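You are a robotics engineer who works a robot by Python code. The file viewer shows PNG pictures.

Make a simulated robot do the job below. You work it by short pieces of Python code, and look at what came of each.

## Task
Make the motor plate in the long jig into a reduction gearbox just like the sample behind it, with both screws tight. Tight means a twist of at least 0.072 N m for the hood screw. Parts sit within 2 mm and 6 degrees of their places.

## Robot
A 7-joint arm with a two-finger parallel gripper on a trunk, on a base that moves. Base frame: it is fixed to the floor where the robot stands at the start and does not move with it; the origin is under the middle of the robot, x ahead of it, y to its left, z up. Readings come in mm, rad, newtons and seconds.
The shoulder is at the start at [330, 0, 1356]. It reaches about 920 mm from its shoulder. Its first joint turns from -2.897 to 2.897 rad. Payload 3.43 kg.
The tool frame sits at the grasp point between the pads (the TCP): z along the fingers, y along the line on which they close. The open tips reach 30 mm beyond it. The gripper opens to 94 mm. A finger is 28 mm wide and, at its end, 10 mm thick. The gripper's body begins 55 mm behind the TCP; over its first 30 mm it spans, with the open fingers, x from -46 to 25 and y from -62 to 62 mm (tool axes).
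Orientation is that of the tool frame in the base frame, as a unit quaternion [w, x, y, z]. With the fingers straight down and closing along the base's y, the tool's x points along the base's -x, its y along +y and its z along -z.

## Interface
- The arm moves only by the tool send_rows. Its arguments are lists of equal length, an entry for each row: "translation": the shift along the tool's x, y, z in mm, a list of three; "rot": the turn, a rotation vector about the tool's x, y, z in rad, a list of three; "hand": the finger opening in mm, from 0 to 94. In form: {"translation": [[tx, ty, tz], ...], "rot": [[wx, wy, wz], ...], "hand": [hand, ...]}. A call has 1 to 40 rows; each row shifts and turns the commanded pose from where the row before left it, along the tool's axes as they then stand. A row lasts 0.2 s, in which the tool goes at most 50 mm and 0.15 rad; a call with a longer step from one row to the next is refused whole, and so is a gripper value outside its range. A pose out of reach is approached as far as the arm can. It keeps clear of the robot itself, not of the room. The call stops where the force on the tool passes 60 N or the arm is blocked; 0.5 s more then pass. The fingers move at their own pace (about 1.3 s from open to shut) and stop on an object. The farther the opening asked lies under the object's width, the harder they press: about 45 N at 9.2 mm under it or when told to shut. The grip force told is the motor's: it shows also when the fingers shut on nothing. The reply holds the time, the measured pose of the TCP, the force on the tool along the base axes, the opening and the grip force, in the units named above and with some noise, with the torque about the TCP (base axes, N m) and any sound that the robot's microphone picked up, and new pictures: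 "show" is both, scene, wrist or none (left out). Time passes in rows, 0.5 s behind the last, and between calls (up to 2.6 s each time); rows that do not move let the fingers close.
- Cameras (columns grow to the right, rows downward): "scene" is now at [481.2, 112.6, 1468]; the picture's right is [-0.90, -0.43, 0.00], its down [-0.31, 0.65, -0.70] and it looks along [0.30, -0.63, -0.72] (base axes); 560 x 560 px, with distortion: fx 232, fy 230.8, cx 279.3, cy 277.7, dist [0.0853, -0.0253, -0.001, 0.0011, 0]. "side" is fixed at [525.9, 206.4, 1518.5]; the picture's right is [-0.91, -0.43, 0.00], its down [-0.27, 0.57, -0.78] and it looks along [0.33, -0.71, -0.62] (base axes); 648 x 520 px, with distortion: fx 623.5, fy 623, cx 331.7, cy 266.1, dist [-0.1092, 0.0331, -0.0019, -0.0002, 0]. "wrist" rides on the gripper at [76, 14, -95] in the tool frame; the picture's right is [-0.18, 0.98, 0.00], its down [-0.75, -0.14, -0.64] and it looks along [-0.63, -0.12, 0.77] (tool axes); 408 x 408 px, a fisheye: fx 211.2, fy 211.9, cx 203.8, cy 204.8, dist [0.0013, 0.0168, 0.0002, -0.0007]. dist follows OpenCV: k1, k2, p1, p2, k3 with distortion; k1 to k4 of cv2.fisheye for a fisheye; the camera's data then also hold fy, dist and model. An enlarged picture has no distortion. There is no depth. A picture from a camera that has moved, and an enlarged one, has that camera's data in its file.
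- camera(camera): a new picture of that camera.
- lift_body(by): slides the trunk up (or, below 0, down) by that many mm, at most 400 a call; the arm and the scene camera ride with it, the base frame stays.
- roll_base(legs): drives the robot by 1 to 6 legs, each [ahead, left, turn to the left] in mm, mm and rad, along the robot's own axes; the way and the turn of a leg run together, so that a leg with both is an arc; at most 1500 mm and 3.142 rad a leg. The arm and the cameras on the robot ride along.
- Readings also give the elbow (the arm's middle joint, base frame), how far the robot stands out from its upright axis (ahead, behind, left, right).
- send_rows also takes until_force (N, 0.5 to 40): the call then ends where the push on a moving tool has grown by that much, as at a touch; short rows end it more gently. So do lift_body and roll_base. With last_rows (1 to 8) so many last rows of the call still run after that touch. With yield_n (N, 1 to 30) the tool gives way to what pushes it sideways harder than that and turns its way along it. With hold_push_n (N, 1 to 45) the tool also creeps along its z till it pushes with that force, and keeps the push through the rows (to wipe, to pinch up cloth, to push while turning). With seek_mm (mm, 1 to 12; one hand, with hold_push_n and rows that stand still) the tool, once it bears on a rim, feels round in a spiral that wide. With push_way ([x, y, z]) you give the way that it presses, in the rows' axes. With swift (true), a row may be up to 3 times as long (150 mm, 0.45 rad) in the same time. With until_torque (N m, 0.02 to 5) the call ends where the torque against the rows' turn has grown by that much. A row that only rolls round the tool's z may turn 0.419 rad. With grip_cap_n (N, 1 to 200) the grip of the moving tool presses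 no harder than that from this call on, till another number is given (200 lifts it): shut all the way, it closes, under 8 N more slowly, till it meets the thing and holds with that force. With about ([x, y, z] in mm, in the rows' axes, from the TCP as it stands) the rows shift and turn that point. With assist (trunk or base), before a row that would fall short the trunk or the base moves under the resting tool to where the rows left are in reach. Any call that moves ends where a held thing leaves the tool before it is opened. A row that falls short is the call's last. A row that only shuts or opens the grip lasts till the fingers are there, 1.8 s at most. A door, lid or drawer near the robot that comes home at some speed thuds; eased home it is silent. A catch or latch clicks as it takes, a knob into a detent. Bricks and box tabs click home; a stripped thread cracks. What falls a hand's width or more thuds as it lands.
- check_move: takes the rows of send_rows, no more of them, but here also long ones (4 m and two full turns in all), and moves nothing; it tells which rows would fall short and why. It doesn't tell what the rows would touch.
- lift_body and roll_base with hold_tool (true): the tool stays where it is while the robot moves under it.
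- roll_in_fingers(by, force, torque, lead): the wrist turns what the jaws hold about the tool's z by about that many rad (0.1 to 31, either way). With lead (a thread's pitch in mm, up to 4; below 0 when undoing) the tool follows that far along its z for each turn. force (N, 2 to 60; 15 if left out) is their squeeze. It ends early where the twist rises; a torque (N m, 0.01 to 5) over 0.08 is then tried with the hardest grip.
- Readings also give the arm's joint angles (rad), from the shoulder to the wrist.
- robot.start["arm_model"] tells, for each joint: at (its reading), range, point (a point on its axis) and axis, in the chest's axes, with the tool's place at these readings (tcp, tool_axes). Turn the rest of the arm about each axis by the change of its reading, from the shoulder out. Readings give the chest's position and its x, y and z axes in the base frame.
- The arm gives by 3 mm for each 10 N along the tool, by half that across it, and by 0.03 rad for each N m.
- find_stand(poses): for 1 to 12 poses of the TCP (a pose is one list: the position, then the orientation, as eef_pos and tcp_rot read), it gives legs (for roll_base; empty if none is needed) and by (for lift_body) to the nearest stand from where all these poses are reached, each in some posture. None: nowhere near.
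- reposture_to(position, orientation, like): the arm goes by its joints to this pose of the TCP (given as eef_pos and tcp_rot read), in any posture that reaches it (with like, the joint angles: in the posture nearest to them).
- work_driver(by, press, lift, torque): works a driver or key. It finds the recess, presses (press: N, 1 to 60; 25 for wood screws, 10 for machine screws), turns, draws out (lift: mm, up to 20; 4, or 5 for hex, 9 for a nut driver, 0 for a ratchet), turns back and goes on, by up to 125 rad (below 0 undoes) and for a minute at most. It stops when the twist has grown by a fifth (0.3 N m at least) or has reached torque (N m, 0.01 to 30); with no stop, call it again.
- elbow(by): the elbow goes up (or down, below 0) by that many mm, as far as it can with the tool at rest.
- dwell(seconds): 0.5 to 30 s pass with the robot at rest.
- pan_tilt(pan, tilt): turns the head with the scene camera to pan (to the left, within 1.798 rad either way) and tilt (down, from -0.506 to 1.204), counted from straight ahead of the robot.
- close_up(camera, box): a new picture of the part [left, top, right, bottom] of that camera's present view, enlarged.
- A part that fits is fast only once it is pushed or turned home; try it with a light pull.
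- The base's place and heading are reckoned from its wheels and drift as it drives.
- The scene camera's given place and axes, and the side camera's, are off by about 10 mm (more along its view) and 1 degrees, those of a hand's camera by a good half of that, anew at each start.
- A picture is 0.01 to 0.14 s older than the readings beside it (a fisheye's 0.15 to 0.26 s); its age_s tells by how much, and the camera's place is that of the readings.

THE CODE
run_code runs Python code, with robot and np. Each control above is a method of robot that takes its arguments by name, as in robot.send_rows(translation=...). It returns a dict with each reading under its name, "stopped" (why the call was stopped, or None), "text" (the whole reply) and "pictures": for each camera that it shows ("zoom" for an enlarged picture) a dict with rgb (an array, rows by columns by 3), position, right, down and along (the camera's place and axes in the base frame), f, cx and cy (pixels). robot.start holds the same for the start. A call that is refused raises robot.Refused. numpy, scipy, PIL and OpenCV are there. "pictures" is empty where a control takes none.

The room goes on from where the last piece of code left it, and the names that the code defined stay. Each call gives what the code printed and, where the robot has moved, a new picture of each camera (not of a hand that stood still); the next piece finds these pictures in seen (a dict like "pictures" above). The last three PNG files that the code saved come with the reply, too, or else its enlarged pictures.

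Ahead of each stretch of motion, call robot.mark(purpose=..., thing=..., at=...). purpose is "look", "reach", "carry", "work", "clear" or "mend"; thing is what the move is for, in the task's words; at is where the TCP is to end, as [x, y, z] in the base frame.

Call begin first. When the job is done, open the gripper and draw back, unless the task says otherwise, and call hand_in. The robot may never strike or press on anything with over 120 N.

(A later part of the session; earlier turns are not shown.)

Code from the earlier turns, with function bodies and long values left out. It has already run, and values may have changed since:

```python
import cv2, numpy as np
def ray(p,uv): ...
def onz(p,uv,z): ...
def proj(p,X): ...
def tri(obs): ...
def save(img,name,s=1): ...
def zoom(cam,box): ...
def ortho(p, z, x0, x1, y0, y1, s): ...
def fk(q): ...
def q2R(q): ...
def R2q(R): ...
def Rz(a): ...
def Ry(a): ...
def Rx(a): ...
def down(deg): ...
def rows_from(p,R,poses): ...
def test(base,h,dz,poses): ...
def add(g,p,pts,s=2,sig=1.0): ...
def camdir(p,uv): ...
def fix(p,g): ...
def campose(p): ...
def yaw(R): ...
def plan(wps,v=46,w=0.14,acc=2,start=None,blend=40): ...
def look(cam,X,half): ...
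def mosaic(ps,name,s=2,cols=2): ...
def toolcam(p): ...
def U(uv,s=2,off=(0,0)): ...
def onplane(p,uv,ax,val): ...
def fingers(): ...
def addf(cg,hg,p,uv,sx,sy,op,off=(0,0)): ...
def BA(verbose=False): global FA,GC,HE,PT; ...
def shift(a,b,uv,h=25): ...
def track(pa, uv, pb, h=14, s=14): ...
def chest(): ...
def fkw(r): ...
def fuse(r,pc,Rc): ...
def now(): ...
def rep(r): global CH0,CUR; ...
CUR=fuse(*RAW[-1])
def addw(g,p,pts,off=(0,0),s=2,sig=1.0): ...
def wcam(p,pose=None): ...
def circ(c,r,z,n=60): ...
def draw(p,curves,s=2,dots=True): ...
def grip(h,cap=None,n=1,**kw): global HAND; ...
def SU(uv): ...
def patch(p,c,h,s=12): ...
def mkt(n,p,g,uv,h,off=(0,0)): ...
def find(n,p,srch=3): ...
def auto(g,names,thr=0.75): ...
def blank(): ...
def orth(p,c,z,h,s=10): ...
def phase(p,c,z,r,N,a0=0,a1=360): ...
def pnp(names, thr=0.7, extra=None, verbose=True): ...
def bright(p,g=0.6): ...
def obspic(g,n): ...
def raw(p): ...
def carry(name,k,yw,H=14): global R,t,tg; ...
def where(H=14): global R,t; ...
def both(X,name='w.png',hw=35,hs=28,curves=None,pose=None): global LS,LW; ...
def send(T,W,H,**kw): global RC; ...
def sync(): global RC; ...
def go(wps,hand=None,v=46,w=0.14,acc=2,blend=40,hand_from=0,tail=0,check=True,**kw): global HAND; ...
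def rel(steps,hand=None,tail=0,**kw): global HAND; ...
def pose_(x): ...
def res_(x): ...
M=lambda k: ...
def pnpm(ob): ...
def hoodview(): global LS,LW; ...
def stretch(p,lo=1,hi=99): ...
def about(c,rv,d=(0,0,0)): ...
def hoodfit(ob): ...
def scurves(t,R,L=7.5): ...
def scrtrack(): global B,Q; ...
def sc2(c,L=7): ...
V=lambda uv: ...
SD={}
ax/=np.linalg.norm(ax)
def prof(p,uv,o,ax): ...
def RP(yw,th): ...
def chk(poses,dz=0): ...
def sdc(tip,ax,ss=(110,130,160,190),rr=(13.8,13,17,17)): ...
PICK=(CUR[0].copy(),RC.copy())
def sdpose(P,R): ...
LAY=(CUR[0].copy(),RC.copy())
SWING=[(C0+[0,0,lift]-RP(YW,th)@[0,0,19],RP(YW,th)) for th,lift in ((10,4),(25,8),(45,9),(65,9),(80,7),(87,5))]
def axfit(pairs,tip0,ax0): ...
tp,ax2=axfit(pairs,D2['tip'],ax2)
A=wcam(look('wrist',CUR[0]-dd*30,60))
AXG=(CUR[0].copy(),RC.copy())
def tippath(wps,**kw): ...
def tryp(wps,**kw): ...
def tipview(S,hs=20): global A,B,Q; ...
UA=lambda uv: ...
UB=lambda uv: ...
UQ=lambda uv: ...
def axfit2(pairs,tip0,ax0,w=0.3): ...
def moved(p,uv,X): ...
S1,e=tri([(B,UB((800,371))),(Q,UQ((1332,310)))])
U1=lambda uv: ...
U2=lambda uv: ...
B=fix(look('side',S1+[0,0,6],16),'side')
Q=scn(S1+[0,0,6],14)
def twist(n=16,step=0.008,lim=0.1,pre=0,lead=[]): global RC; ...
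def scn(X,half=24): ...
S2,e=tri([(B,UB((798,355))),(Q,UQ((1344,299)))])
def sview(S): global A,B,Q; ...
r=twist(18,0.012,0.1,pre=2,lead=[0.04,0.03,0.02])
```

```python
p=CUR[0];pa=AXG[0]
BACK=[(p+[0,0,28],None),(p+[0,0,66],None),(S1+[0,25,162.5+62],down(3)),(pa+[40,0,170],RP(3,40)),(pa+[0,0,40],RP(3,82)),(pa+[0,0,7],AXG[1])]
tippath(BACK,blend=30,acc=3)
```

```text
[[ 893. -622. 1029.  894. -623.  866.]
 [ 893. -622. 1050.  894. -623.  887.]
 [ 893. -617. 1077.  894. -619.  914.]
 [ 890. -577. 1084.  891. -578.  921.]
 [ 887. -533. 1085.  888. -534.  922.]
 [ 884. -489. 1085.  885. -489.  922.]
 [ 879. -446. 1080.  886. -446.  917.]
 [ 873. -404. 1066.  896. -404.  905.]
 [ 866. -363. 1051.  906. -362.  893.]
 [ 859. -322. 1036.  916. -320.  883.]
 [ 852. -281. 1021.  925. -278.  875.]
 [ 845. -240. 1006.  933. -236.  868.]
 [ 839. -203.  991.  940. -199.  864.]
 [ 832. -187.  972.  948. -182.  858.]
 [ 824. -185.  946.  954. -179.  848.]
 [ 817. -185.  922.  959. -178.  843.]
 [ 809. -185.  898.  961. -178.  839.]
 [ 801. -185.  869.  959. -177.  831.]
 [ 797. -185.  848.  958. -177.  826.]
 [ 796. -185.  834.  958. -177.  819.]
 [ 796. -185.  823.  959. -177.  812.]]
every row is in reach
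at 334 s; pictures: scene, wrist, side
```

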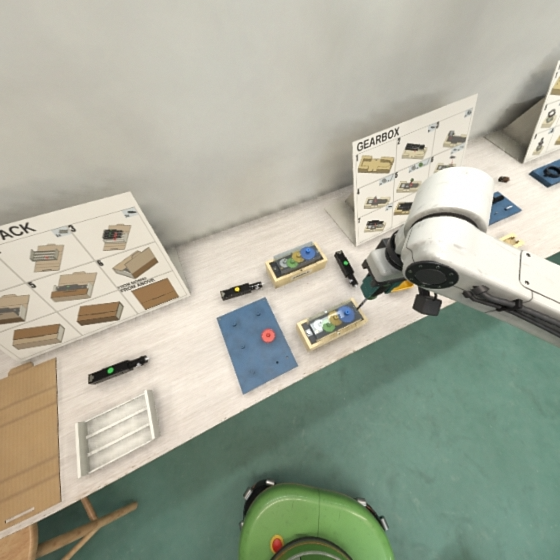

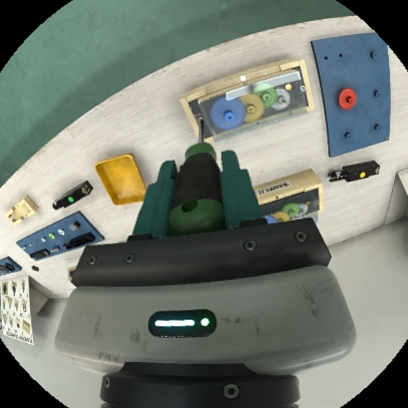

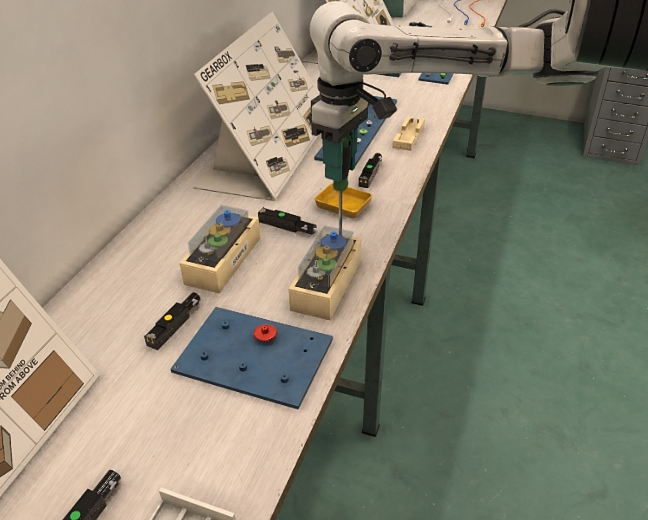

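```python
robot.mark(purpose='carry',thing='screwdriver (back, by way of the bench edge)',at=list(pa))
r=go(BACK,blend=30,acc=3)
r=rel([([0,0,-11],0,9)],until_force=2.5)
print(r['joint angles'])
B=fix(look('side',tp+ax2*105,56),'side');save(draw(B,sdc(tp,ax2)[:1],1),'a.png')
Z=fix(look('side',PT['sh2']+[0,0,10],42),'side');Zs=fix(look('side',PT['sh2']+PT['SA']-PT['jA']+[0,0,10],42),'side')
mosaic([draw(Zs,[])[112:928,240:1056],draw(Z,[])[112:928,240:1056]],'w.png',1)
```

```text
t 339.0 stop None | p [ 796.4  -184.98  823.3 ] (eef [797.1, -184.8, 822.8] ) ypr [  7.96 -85.62  -4.99] F [-0.1, 0.3, -0.4] T [-0.02, 0.07, 0.01] open 32.4 44.9
t 341.0 stop stopped in row 7: the force on the tool changed by as much as was asked; the commanded pose now lies on the row's line, as far along as the tool got | p [ 796.06 -184.88  817.47] (eef [796.8, -185.4, 817.8] ) ypr [  1.24 -85.66   1.69] F [0.2, -0.5, -1.2] T [0.02, 0.05, 0.01] open 32.4 45.3
    {'stopped in row 7': "the force on the tool changed by as much as was asked; the commanded pose now lies on the row's line, as far along as the tool got"}
[-0.18, 0.457, -2.403, 1.236, -0.96, -1.742, 2.251]
at 341 s; pictures: scene, wrist, side, a.png, w.png
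```

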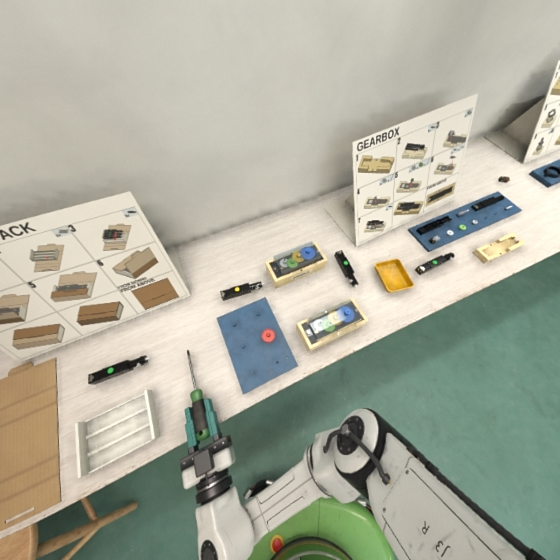

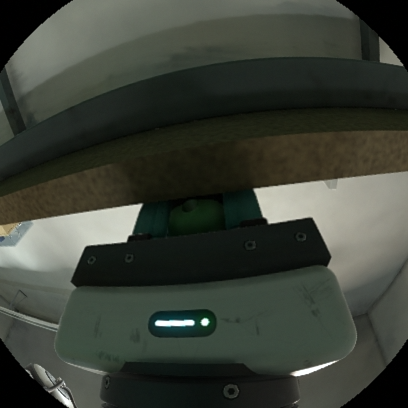

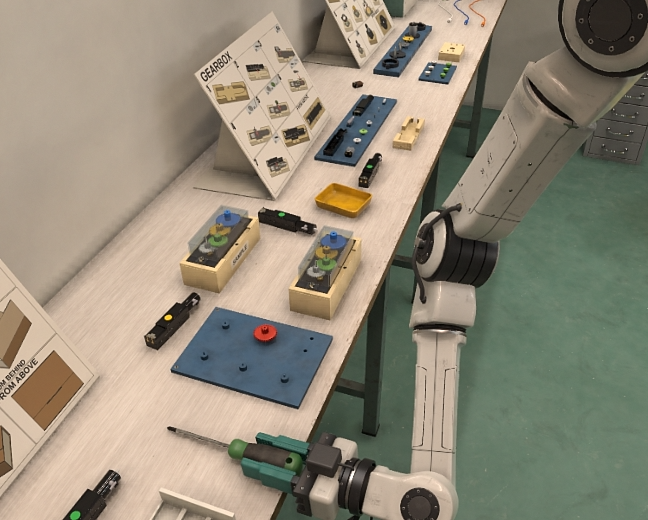

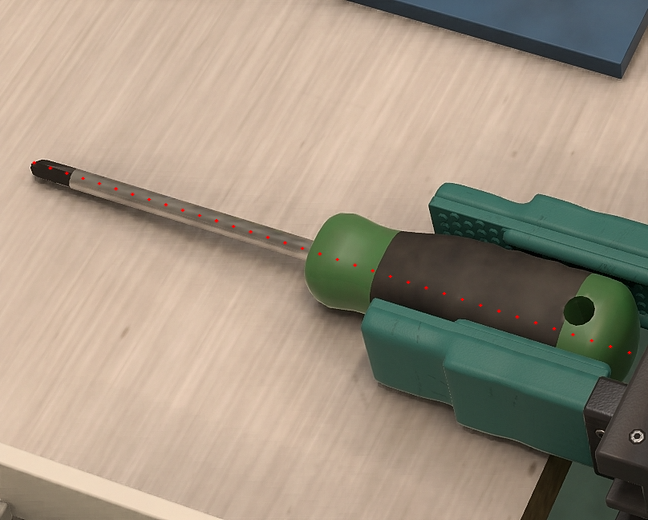

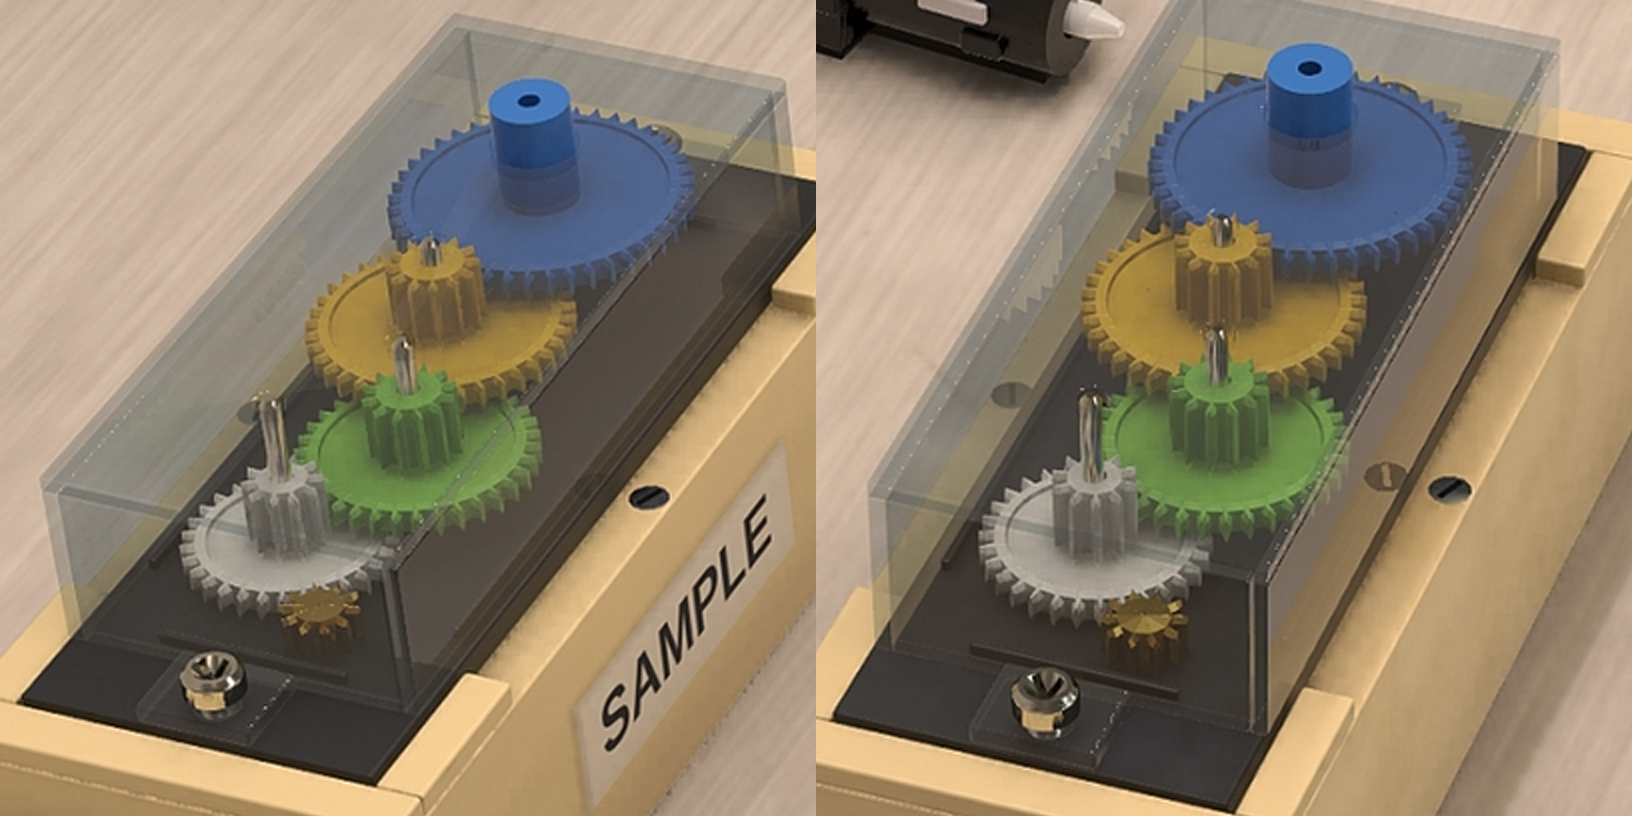

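```python
LP=np.array([808.3,-184.4,833.5])
robot.mark(purpose="reach",thing="screwdriver",at=LP.tolist())
grip(56)
go(SWING[::-1]+[(LP,LAY[1])],blend=8)
```

```text
t 341.9 stop None | p [ 796.33 -184.94  816.98] (eef [796.9, -185.5, 817.5] ) ypr [  2.1  -85.64   0.86] F [0.1, 0.1, 0.6] T [-0.02, 0.0, 0.04] open 56.6 0.1
    {'mean force': [0.01, 0.25, -0.52]}
t 345.0 stop None | p [ 807.72 -184.58  833.17] (eef [808.6, -183.6, 833.5] ) ypr [ 3.32 -0.05 -0.09] F [0.3, -0.1, -0.6] T [-0.01, 0.02, 0.02] open 56.6 0.1
at 345 s; pictures: scene, wrist, side
```

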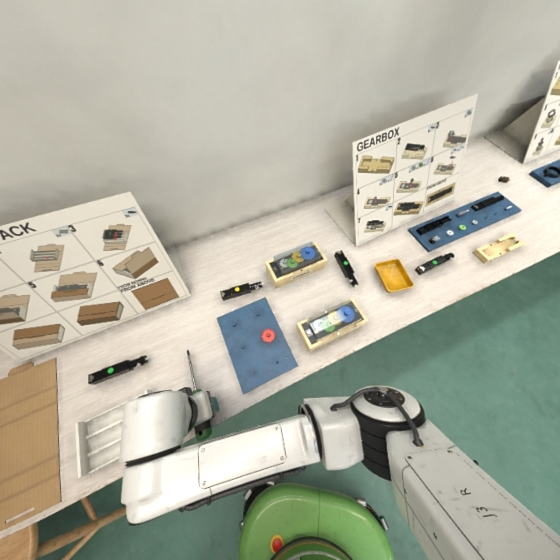

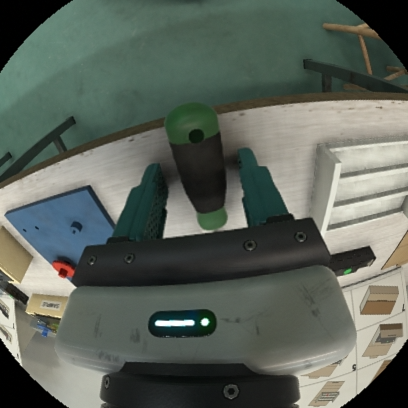

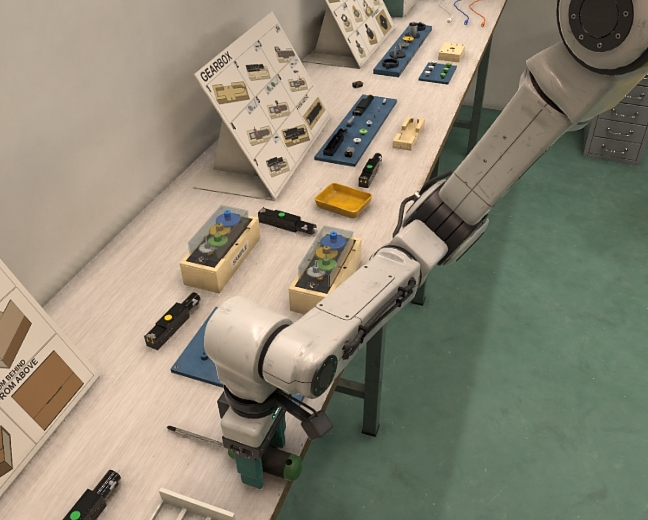

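```python
grip(0,cap=40)
X=np.array([1180,-420,810.])
p=fix(look('side',X,110),'side')
im=draw(p,sdc(SD['tip'],ax))
print(SD, ax)
```

```text
t 346.4 stop None | p [ 808.21 -184.86  832.97] (eef [808.6, -184.5, 832.9] ) ypr [ 3.29  0.03 -0.11] F [0.9, 0.5, -0.5] T [0.01, 0.02, 0.02] open 32.7 36.9
    {'mean force': [0.02, -0.09, 0.02]}
{'tip': array([1184.74, -330.97,  805.22]), 'black': array([1183.41, -346.43,  806.34]), 'neck': array([1181.75, -433.89,  809.58]), 'hole': array([1174.83, -520.78,  831.28])} [-0.03 -1.    0.04]
at 346 s; pictures: scene, wrist, side, 1040_zoom.png
```

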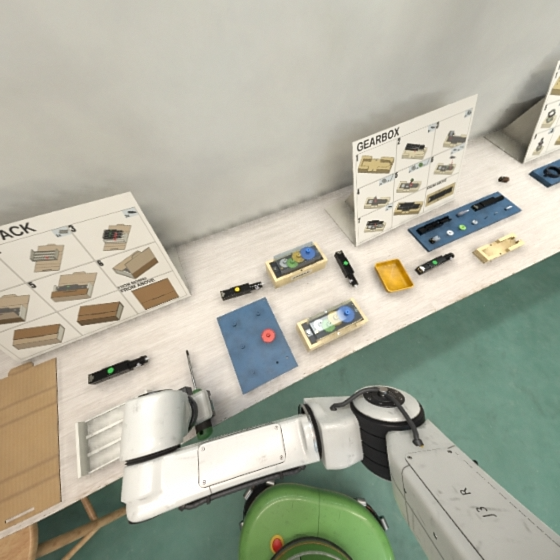

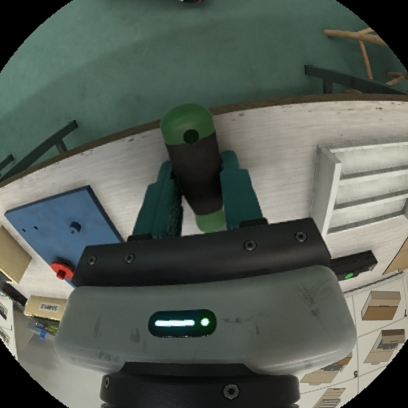

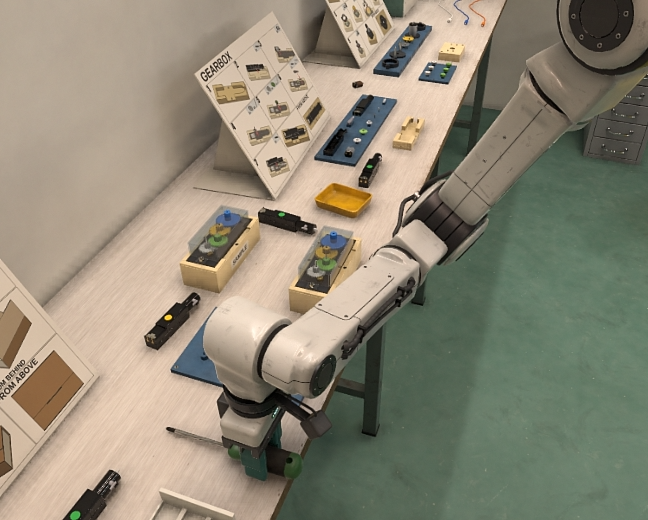

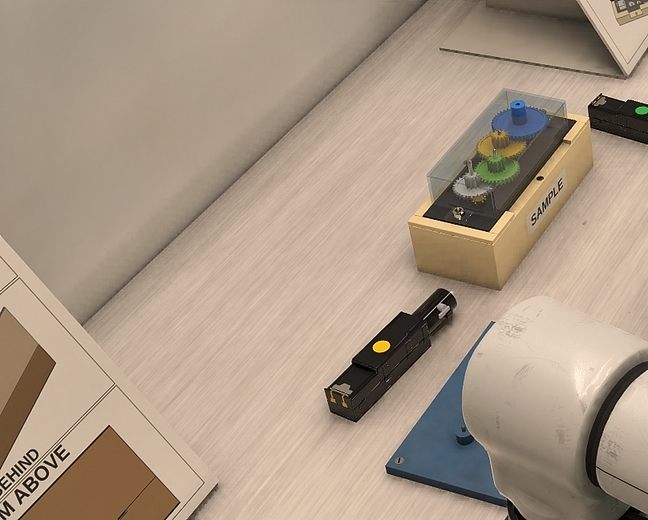

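```python
robot.mark(purpose="carry",thing="screwdriver",at=PICK[0].tolist())
go([(CUR[0]+[0,0,85],None),(PICK[0]+[0,0,119], PICK[1])],blend=45,acc=3)
p=fix(look('side',np.array([1180,-430,870.]),110),'side')
save(draw(p,sdc(SD['tip'],ax)+sdc(SD['tip']+[0,0,119],ax),s=2),'a.png')
```

```text
t 350.1 stop None | p [1179.12 -484.72  951.78] (eef [1180.3, -483.9, 951.0] ) ypr [87.62 -0.06  0.06] F [0.0, -0.2, -0.6] T [-0.03, 0.0, -0.01] open 32.7 36.9
at 350 s; pictures: scene, wrist, side, a.png
```

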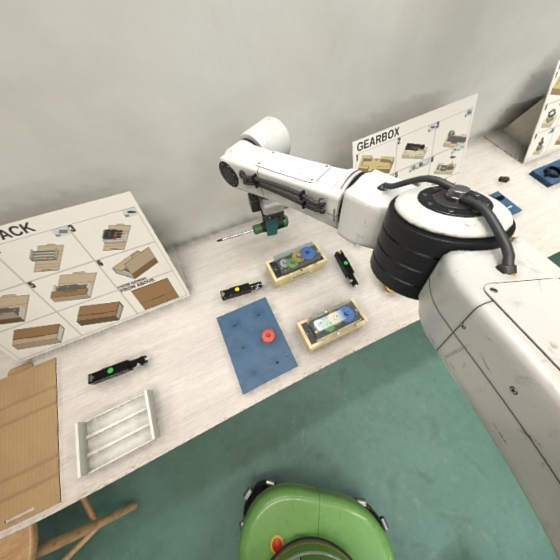

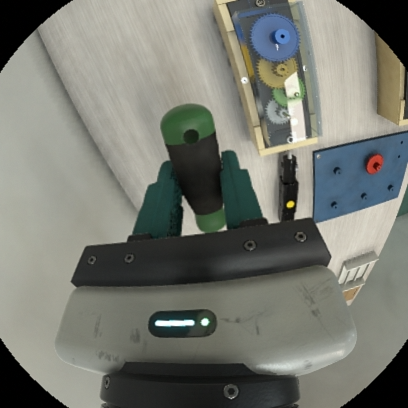

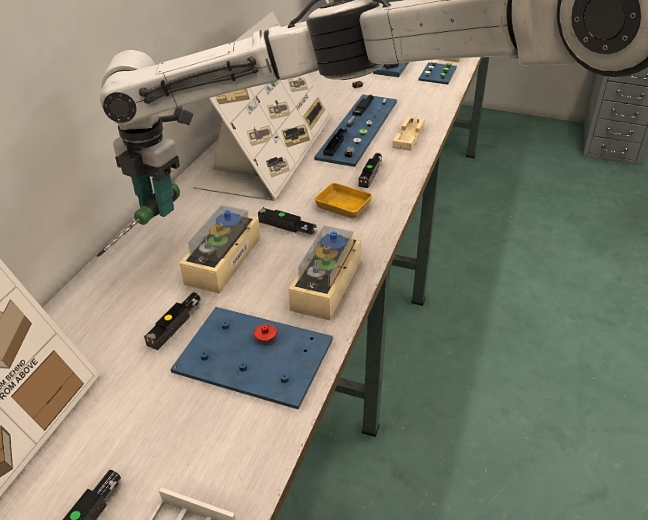

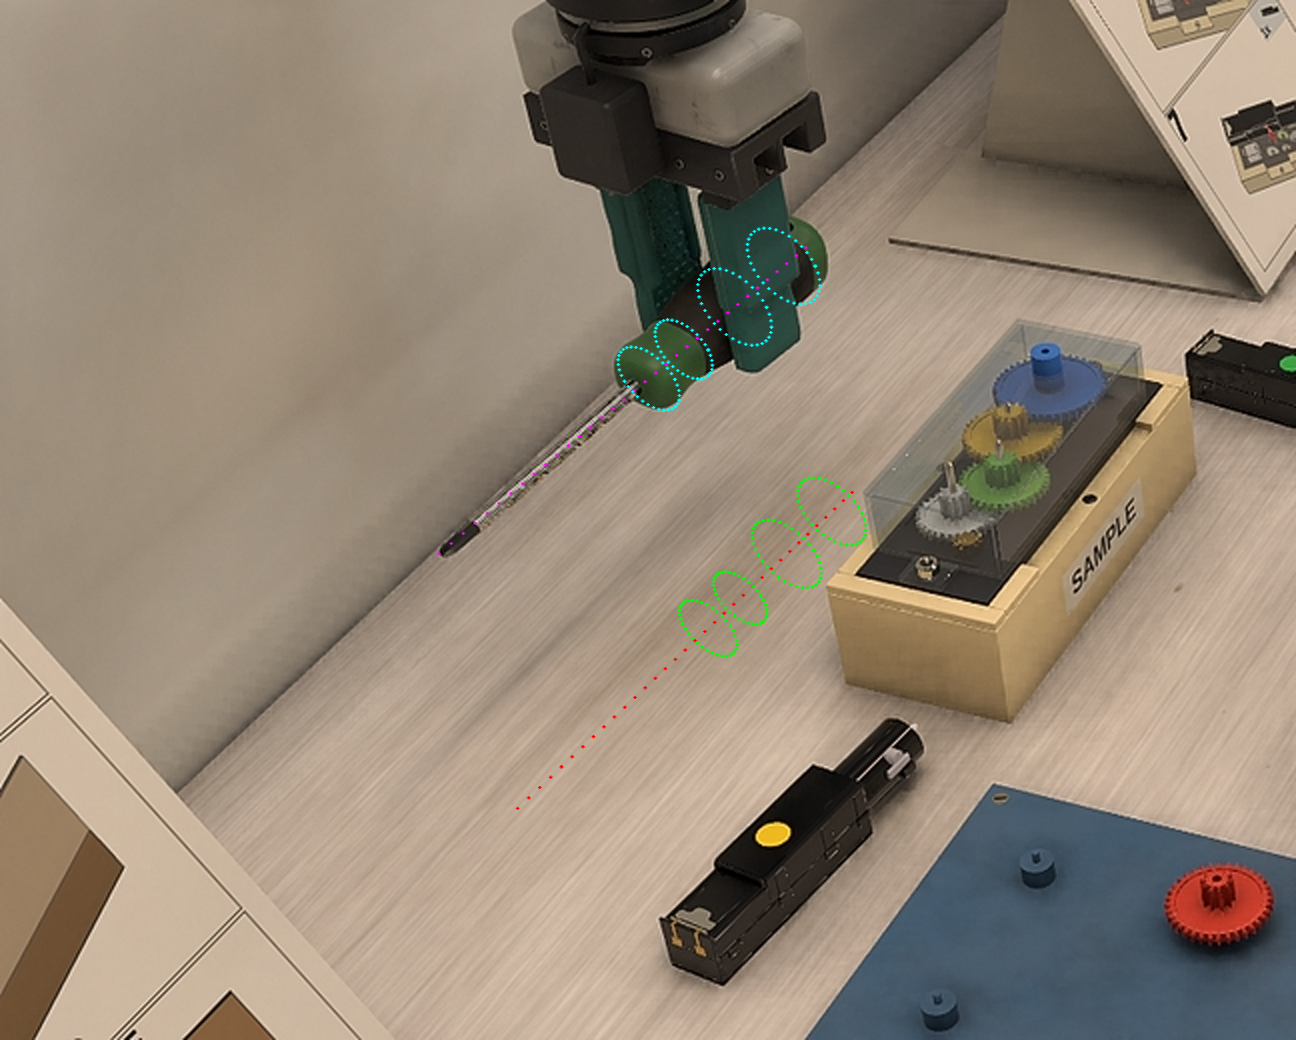

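```python
rep(robot.lift_body(by=-110))
r=rel([([0,0,-12],0,8)],until_force=2.5)
p=fix(look('side',np.array([1180,-430,840.]),100),'side')
save(draw(p,sdc(SD['tip'],ax),s=2),'a.png')
```

```text
chest moved [515.9, -447.7, 1244.2]
t 351.9 stop None | p [1179.   -483.33  842.23] (eef [1177.7, -484.4, 840.9] ) ypr [87.6  -0.08  0.11] F [-0.4, -1.0, -1.4] T [-0.03, 0.0, -0.01] open 32.7 36.8
t 354.0 stop stopped in row 8: the force on the tool changed by as much as was asked; the commanded pose now lies on the row's line, as far along as the tool got | p [1179.51 -483.4   833.56] (eef [1179.0, -483.7, 832.8] ) ypr [87.6  -0.09  0.16] F [0.7, 0.6, -1.3] T [-0.04, 0.01, 0.0] open 32.7 36.9
    {'stopped in row 8': "the force on the tool changed by as much as was asked; the commanded pose now lies on the row's line, as far along as the tool got"}
at 354 s; pictures: scene, wrist, side, a.png
```

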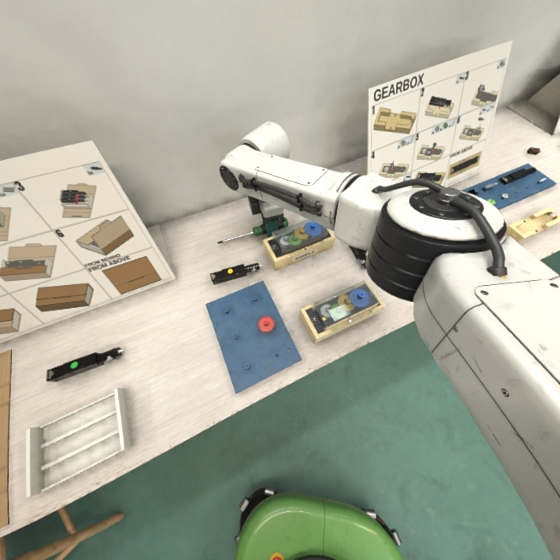

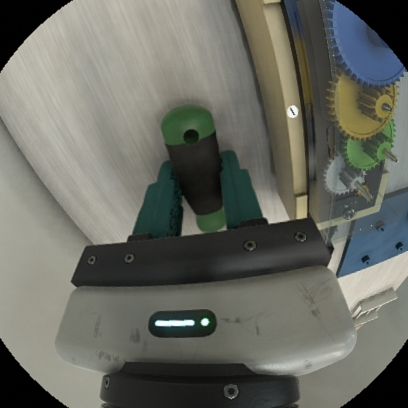

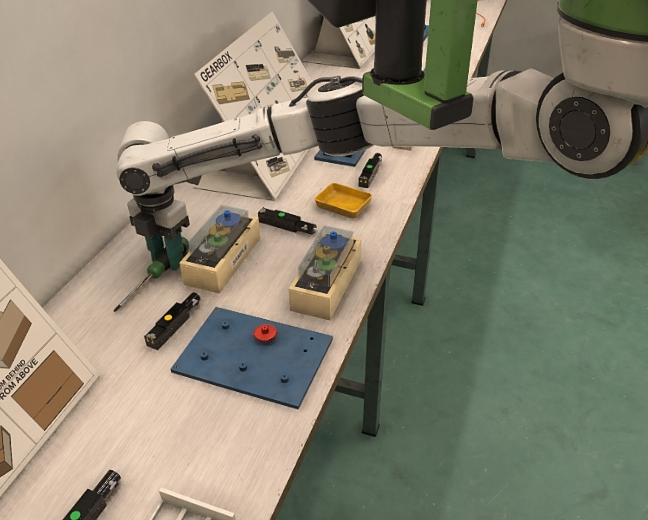

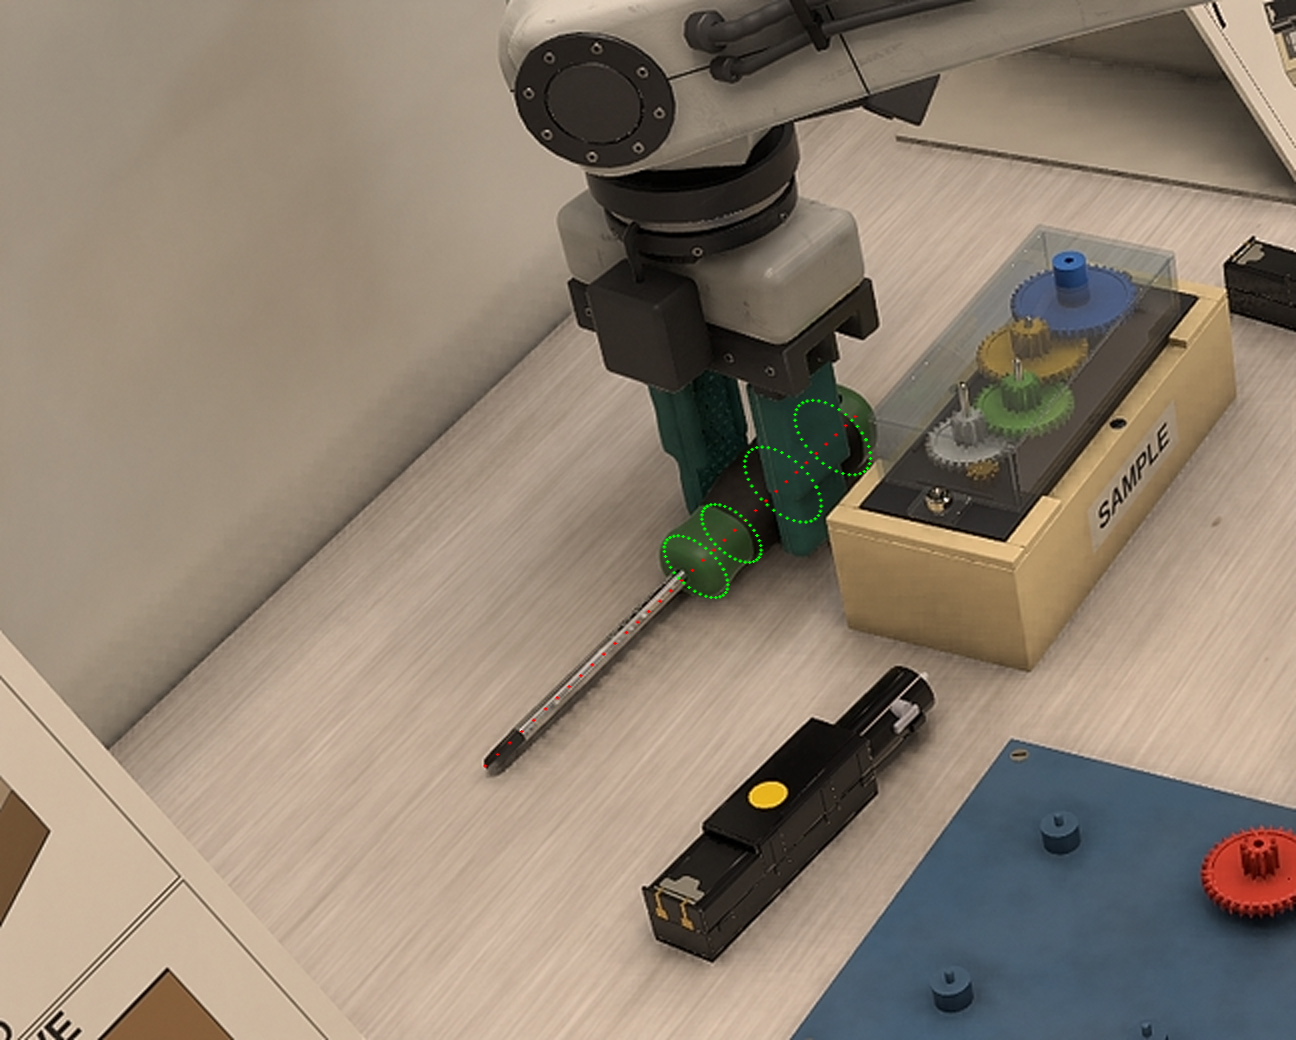

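```python
robot.mark(purpose="clear",thing="screwdriver",at=[1179,-484,1013])
grip(52)
rep(robot.lift_body(by=180))
p=fix(look('side',np.array([1180,-430,840.]),100),'side')
save(draw(p,sdc(SD['tip'],ax),s=2),'a.png')
a=look('side',np.array([886,-555,860.]),48); b=look('side',np.array([1088,-535,860.]),48)
save(np.hstack([a['rgb'],b['rgb']]),'b.png',1.5)
```

```text
t 355.0 stop None | p [1179.91 -484.2   833.14] (eef [1179.1, -485.3, 831.9] ) ypr [87.63 -0.11  0.09] F [-0.9, -0.7, 0.9] T [0.05, 0.01, 0.02] open 51.5 0.0
    {'mean force': [0.23, 0.24, -0.47]}
chest moved [515.4, -449.0, 1414.0]
t 357.9 stop None | p [1179.27 -484.58 1003.21] (eef [1180.0, -483.8, 1001.9] ) ypr [87.67 -0.09  0.1 ] F [-0.3, 0.1, -0.4] T [0.04, -0.01, -0.02] open 51.5 0.1
    {'out of reach, approached as far as the arm can': 'row 1'}
at 358 s; pictures: scene, wrist, side, a.png, b.png
```

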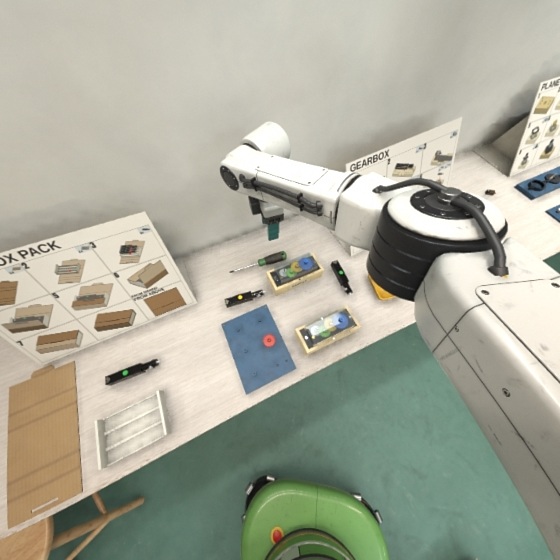

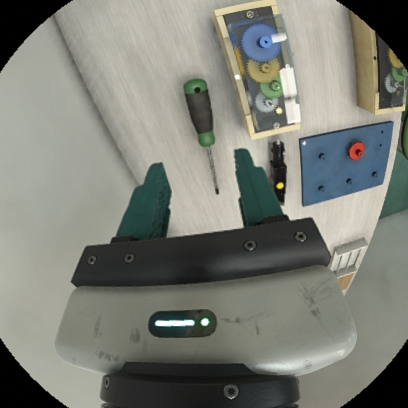

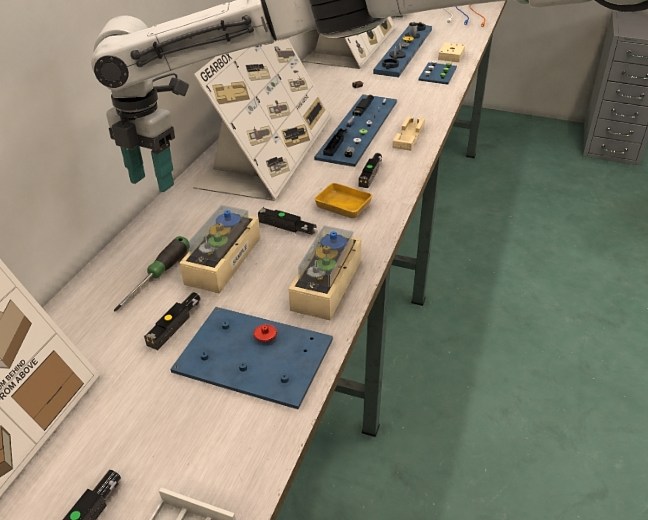

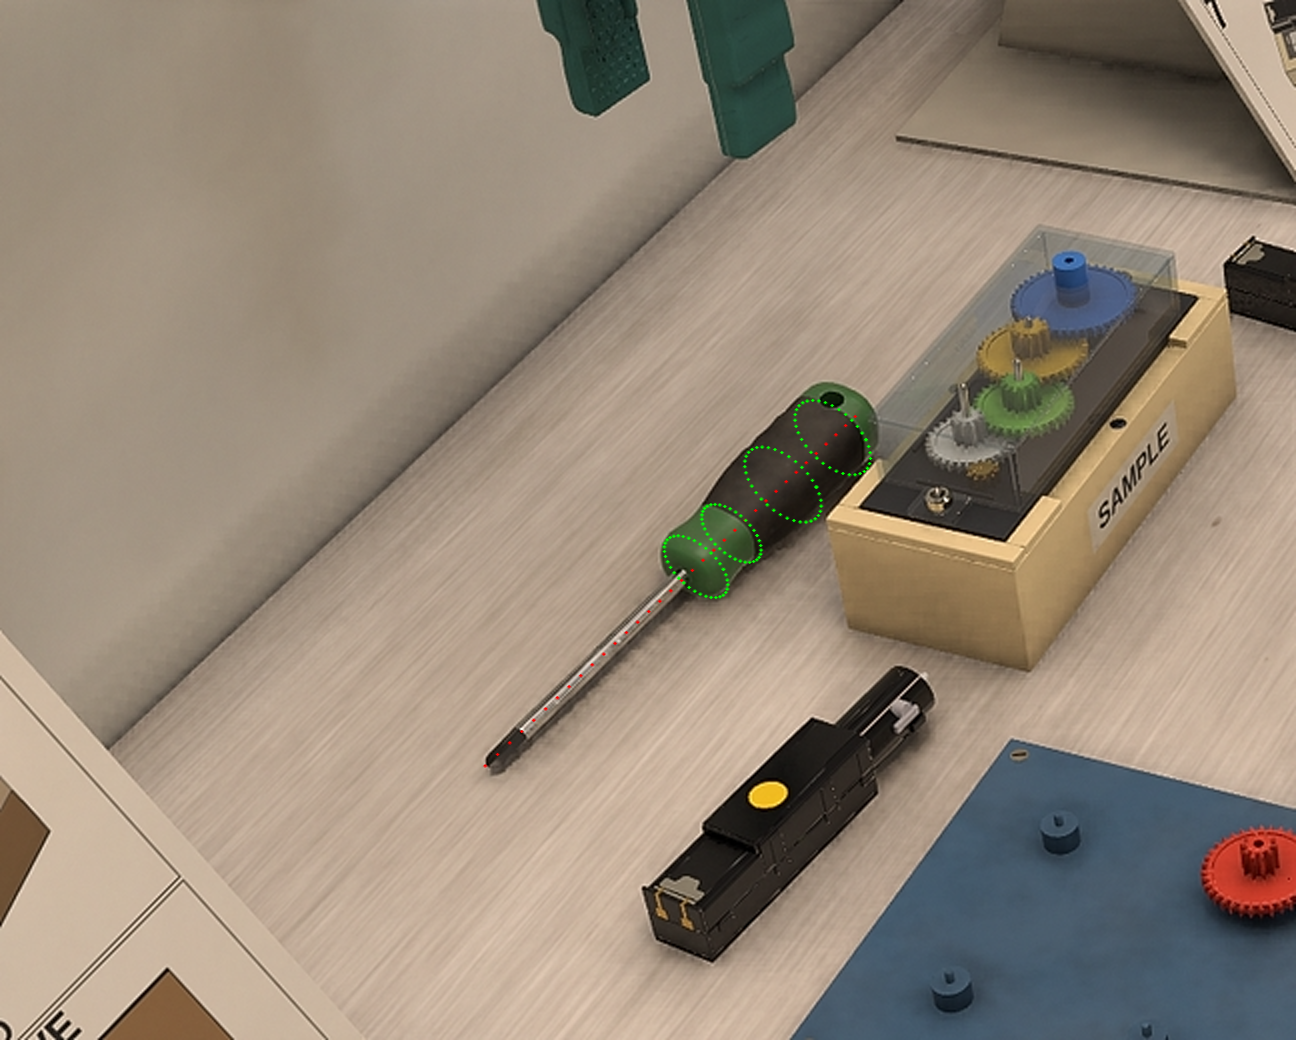

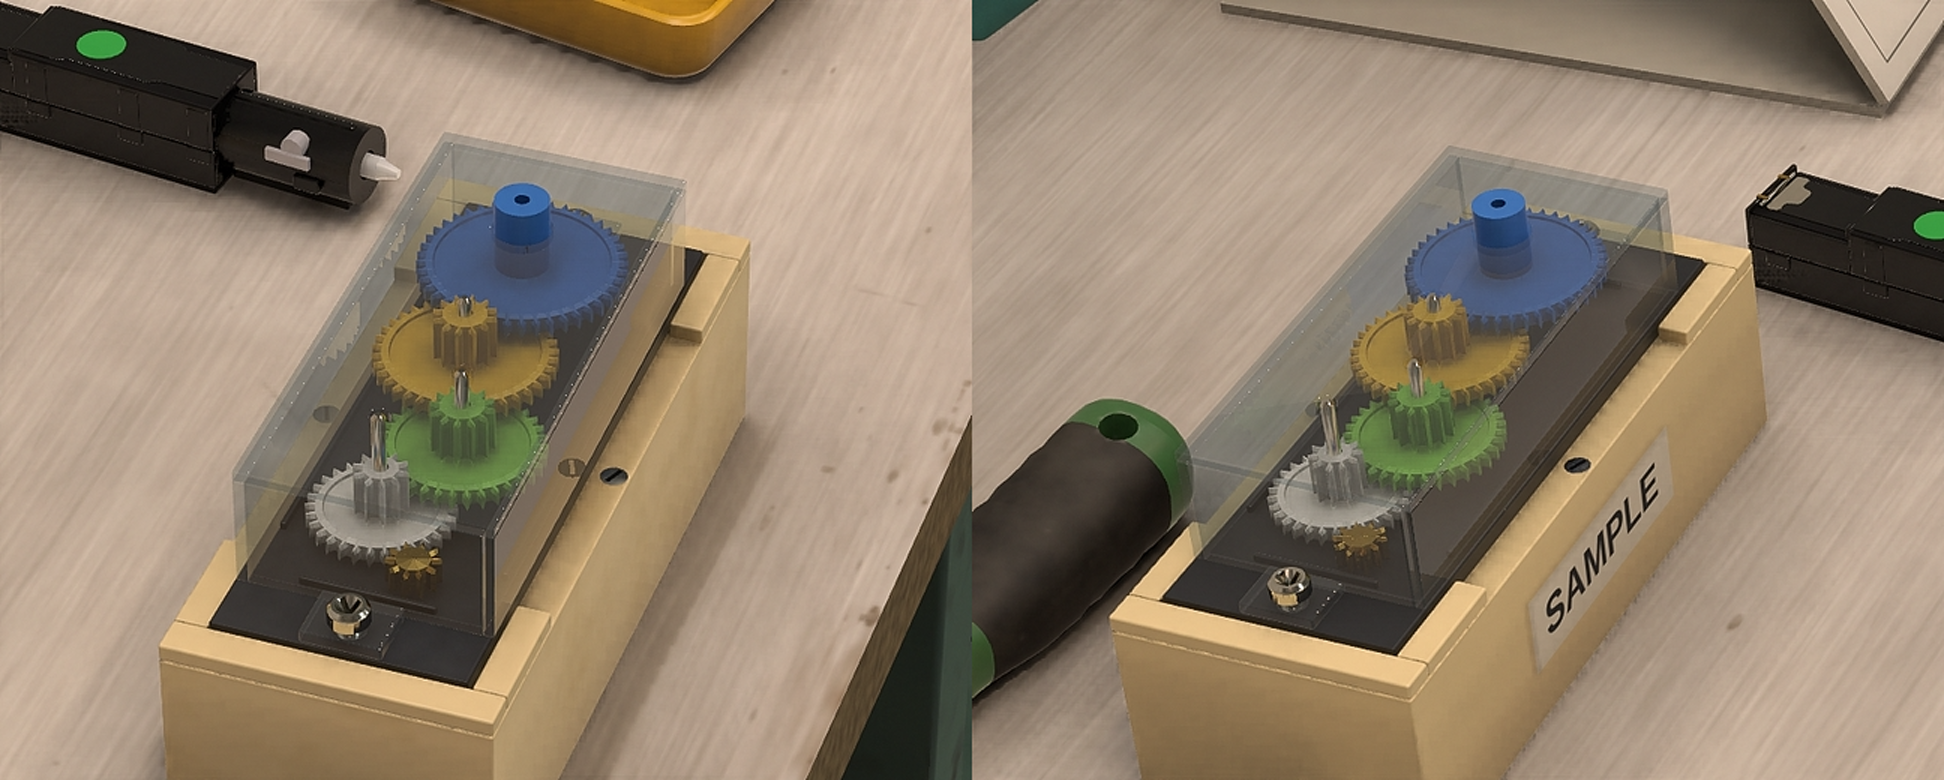

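```python
a=robot.close_up(camera='scene',box=[283,286,373,376])['pictures']['zoom']
b=robot.close_up(camera='scene',box=[250,228,340,318])['pictures']['zoom']
save(np.hstack([a['rgb'],b['rgb']]),'c.png',1.5)
```

```text
at 358 s; pictures: c.png
```

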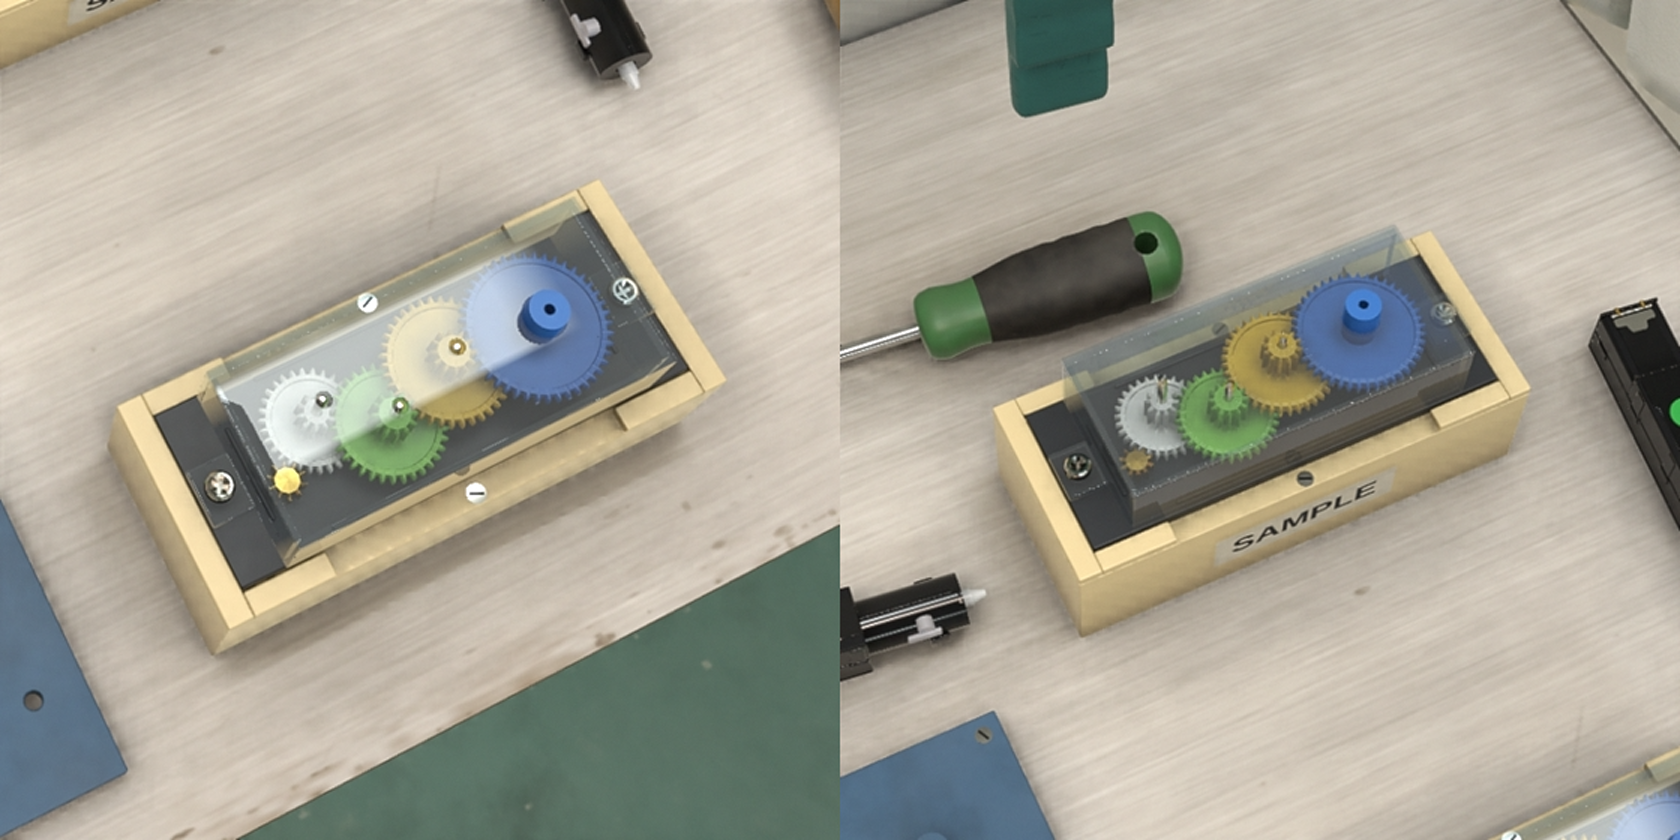

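Request:
hand_in()

```text
Handed in.
```

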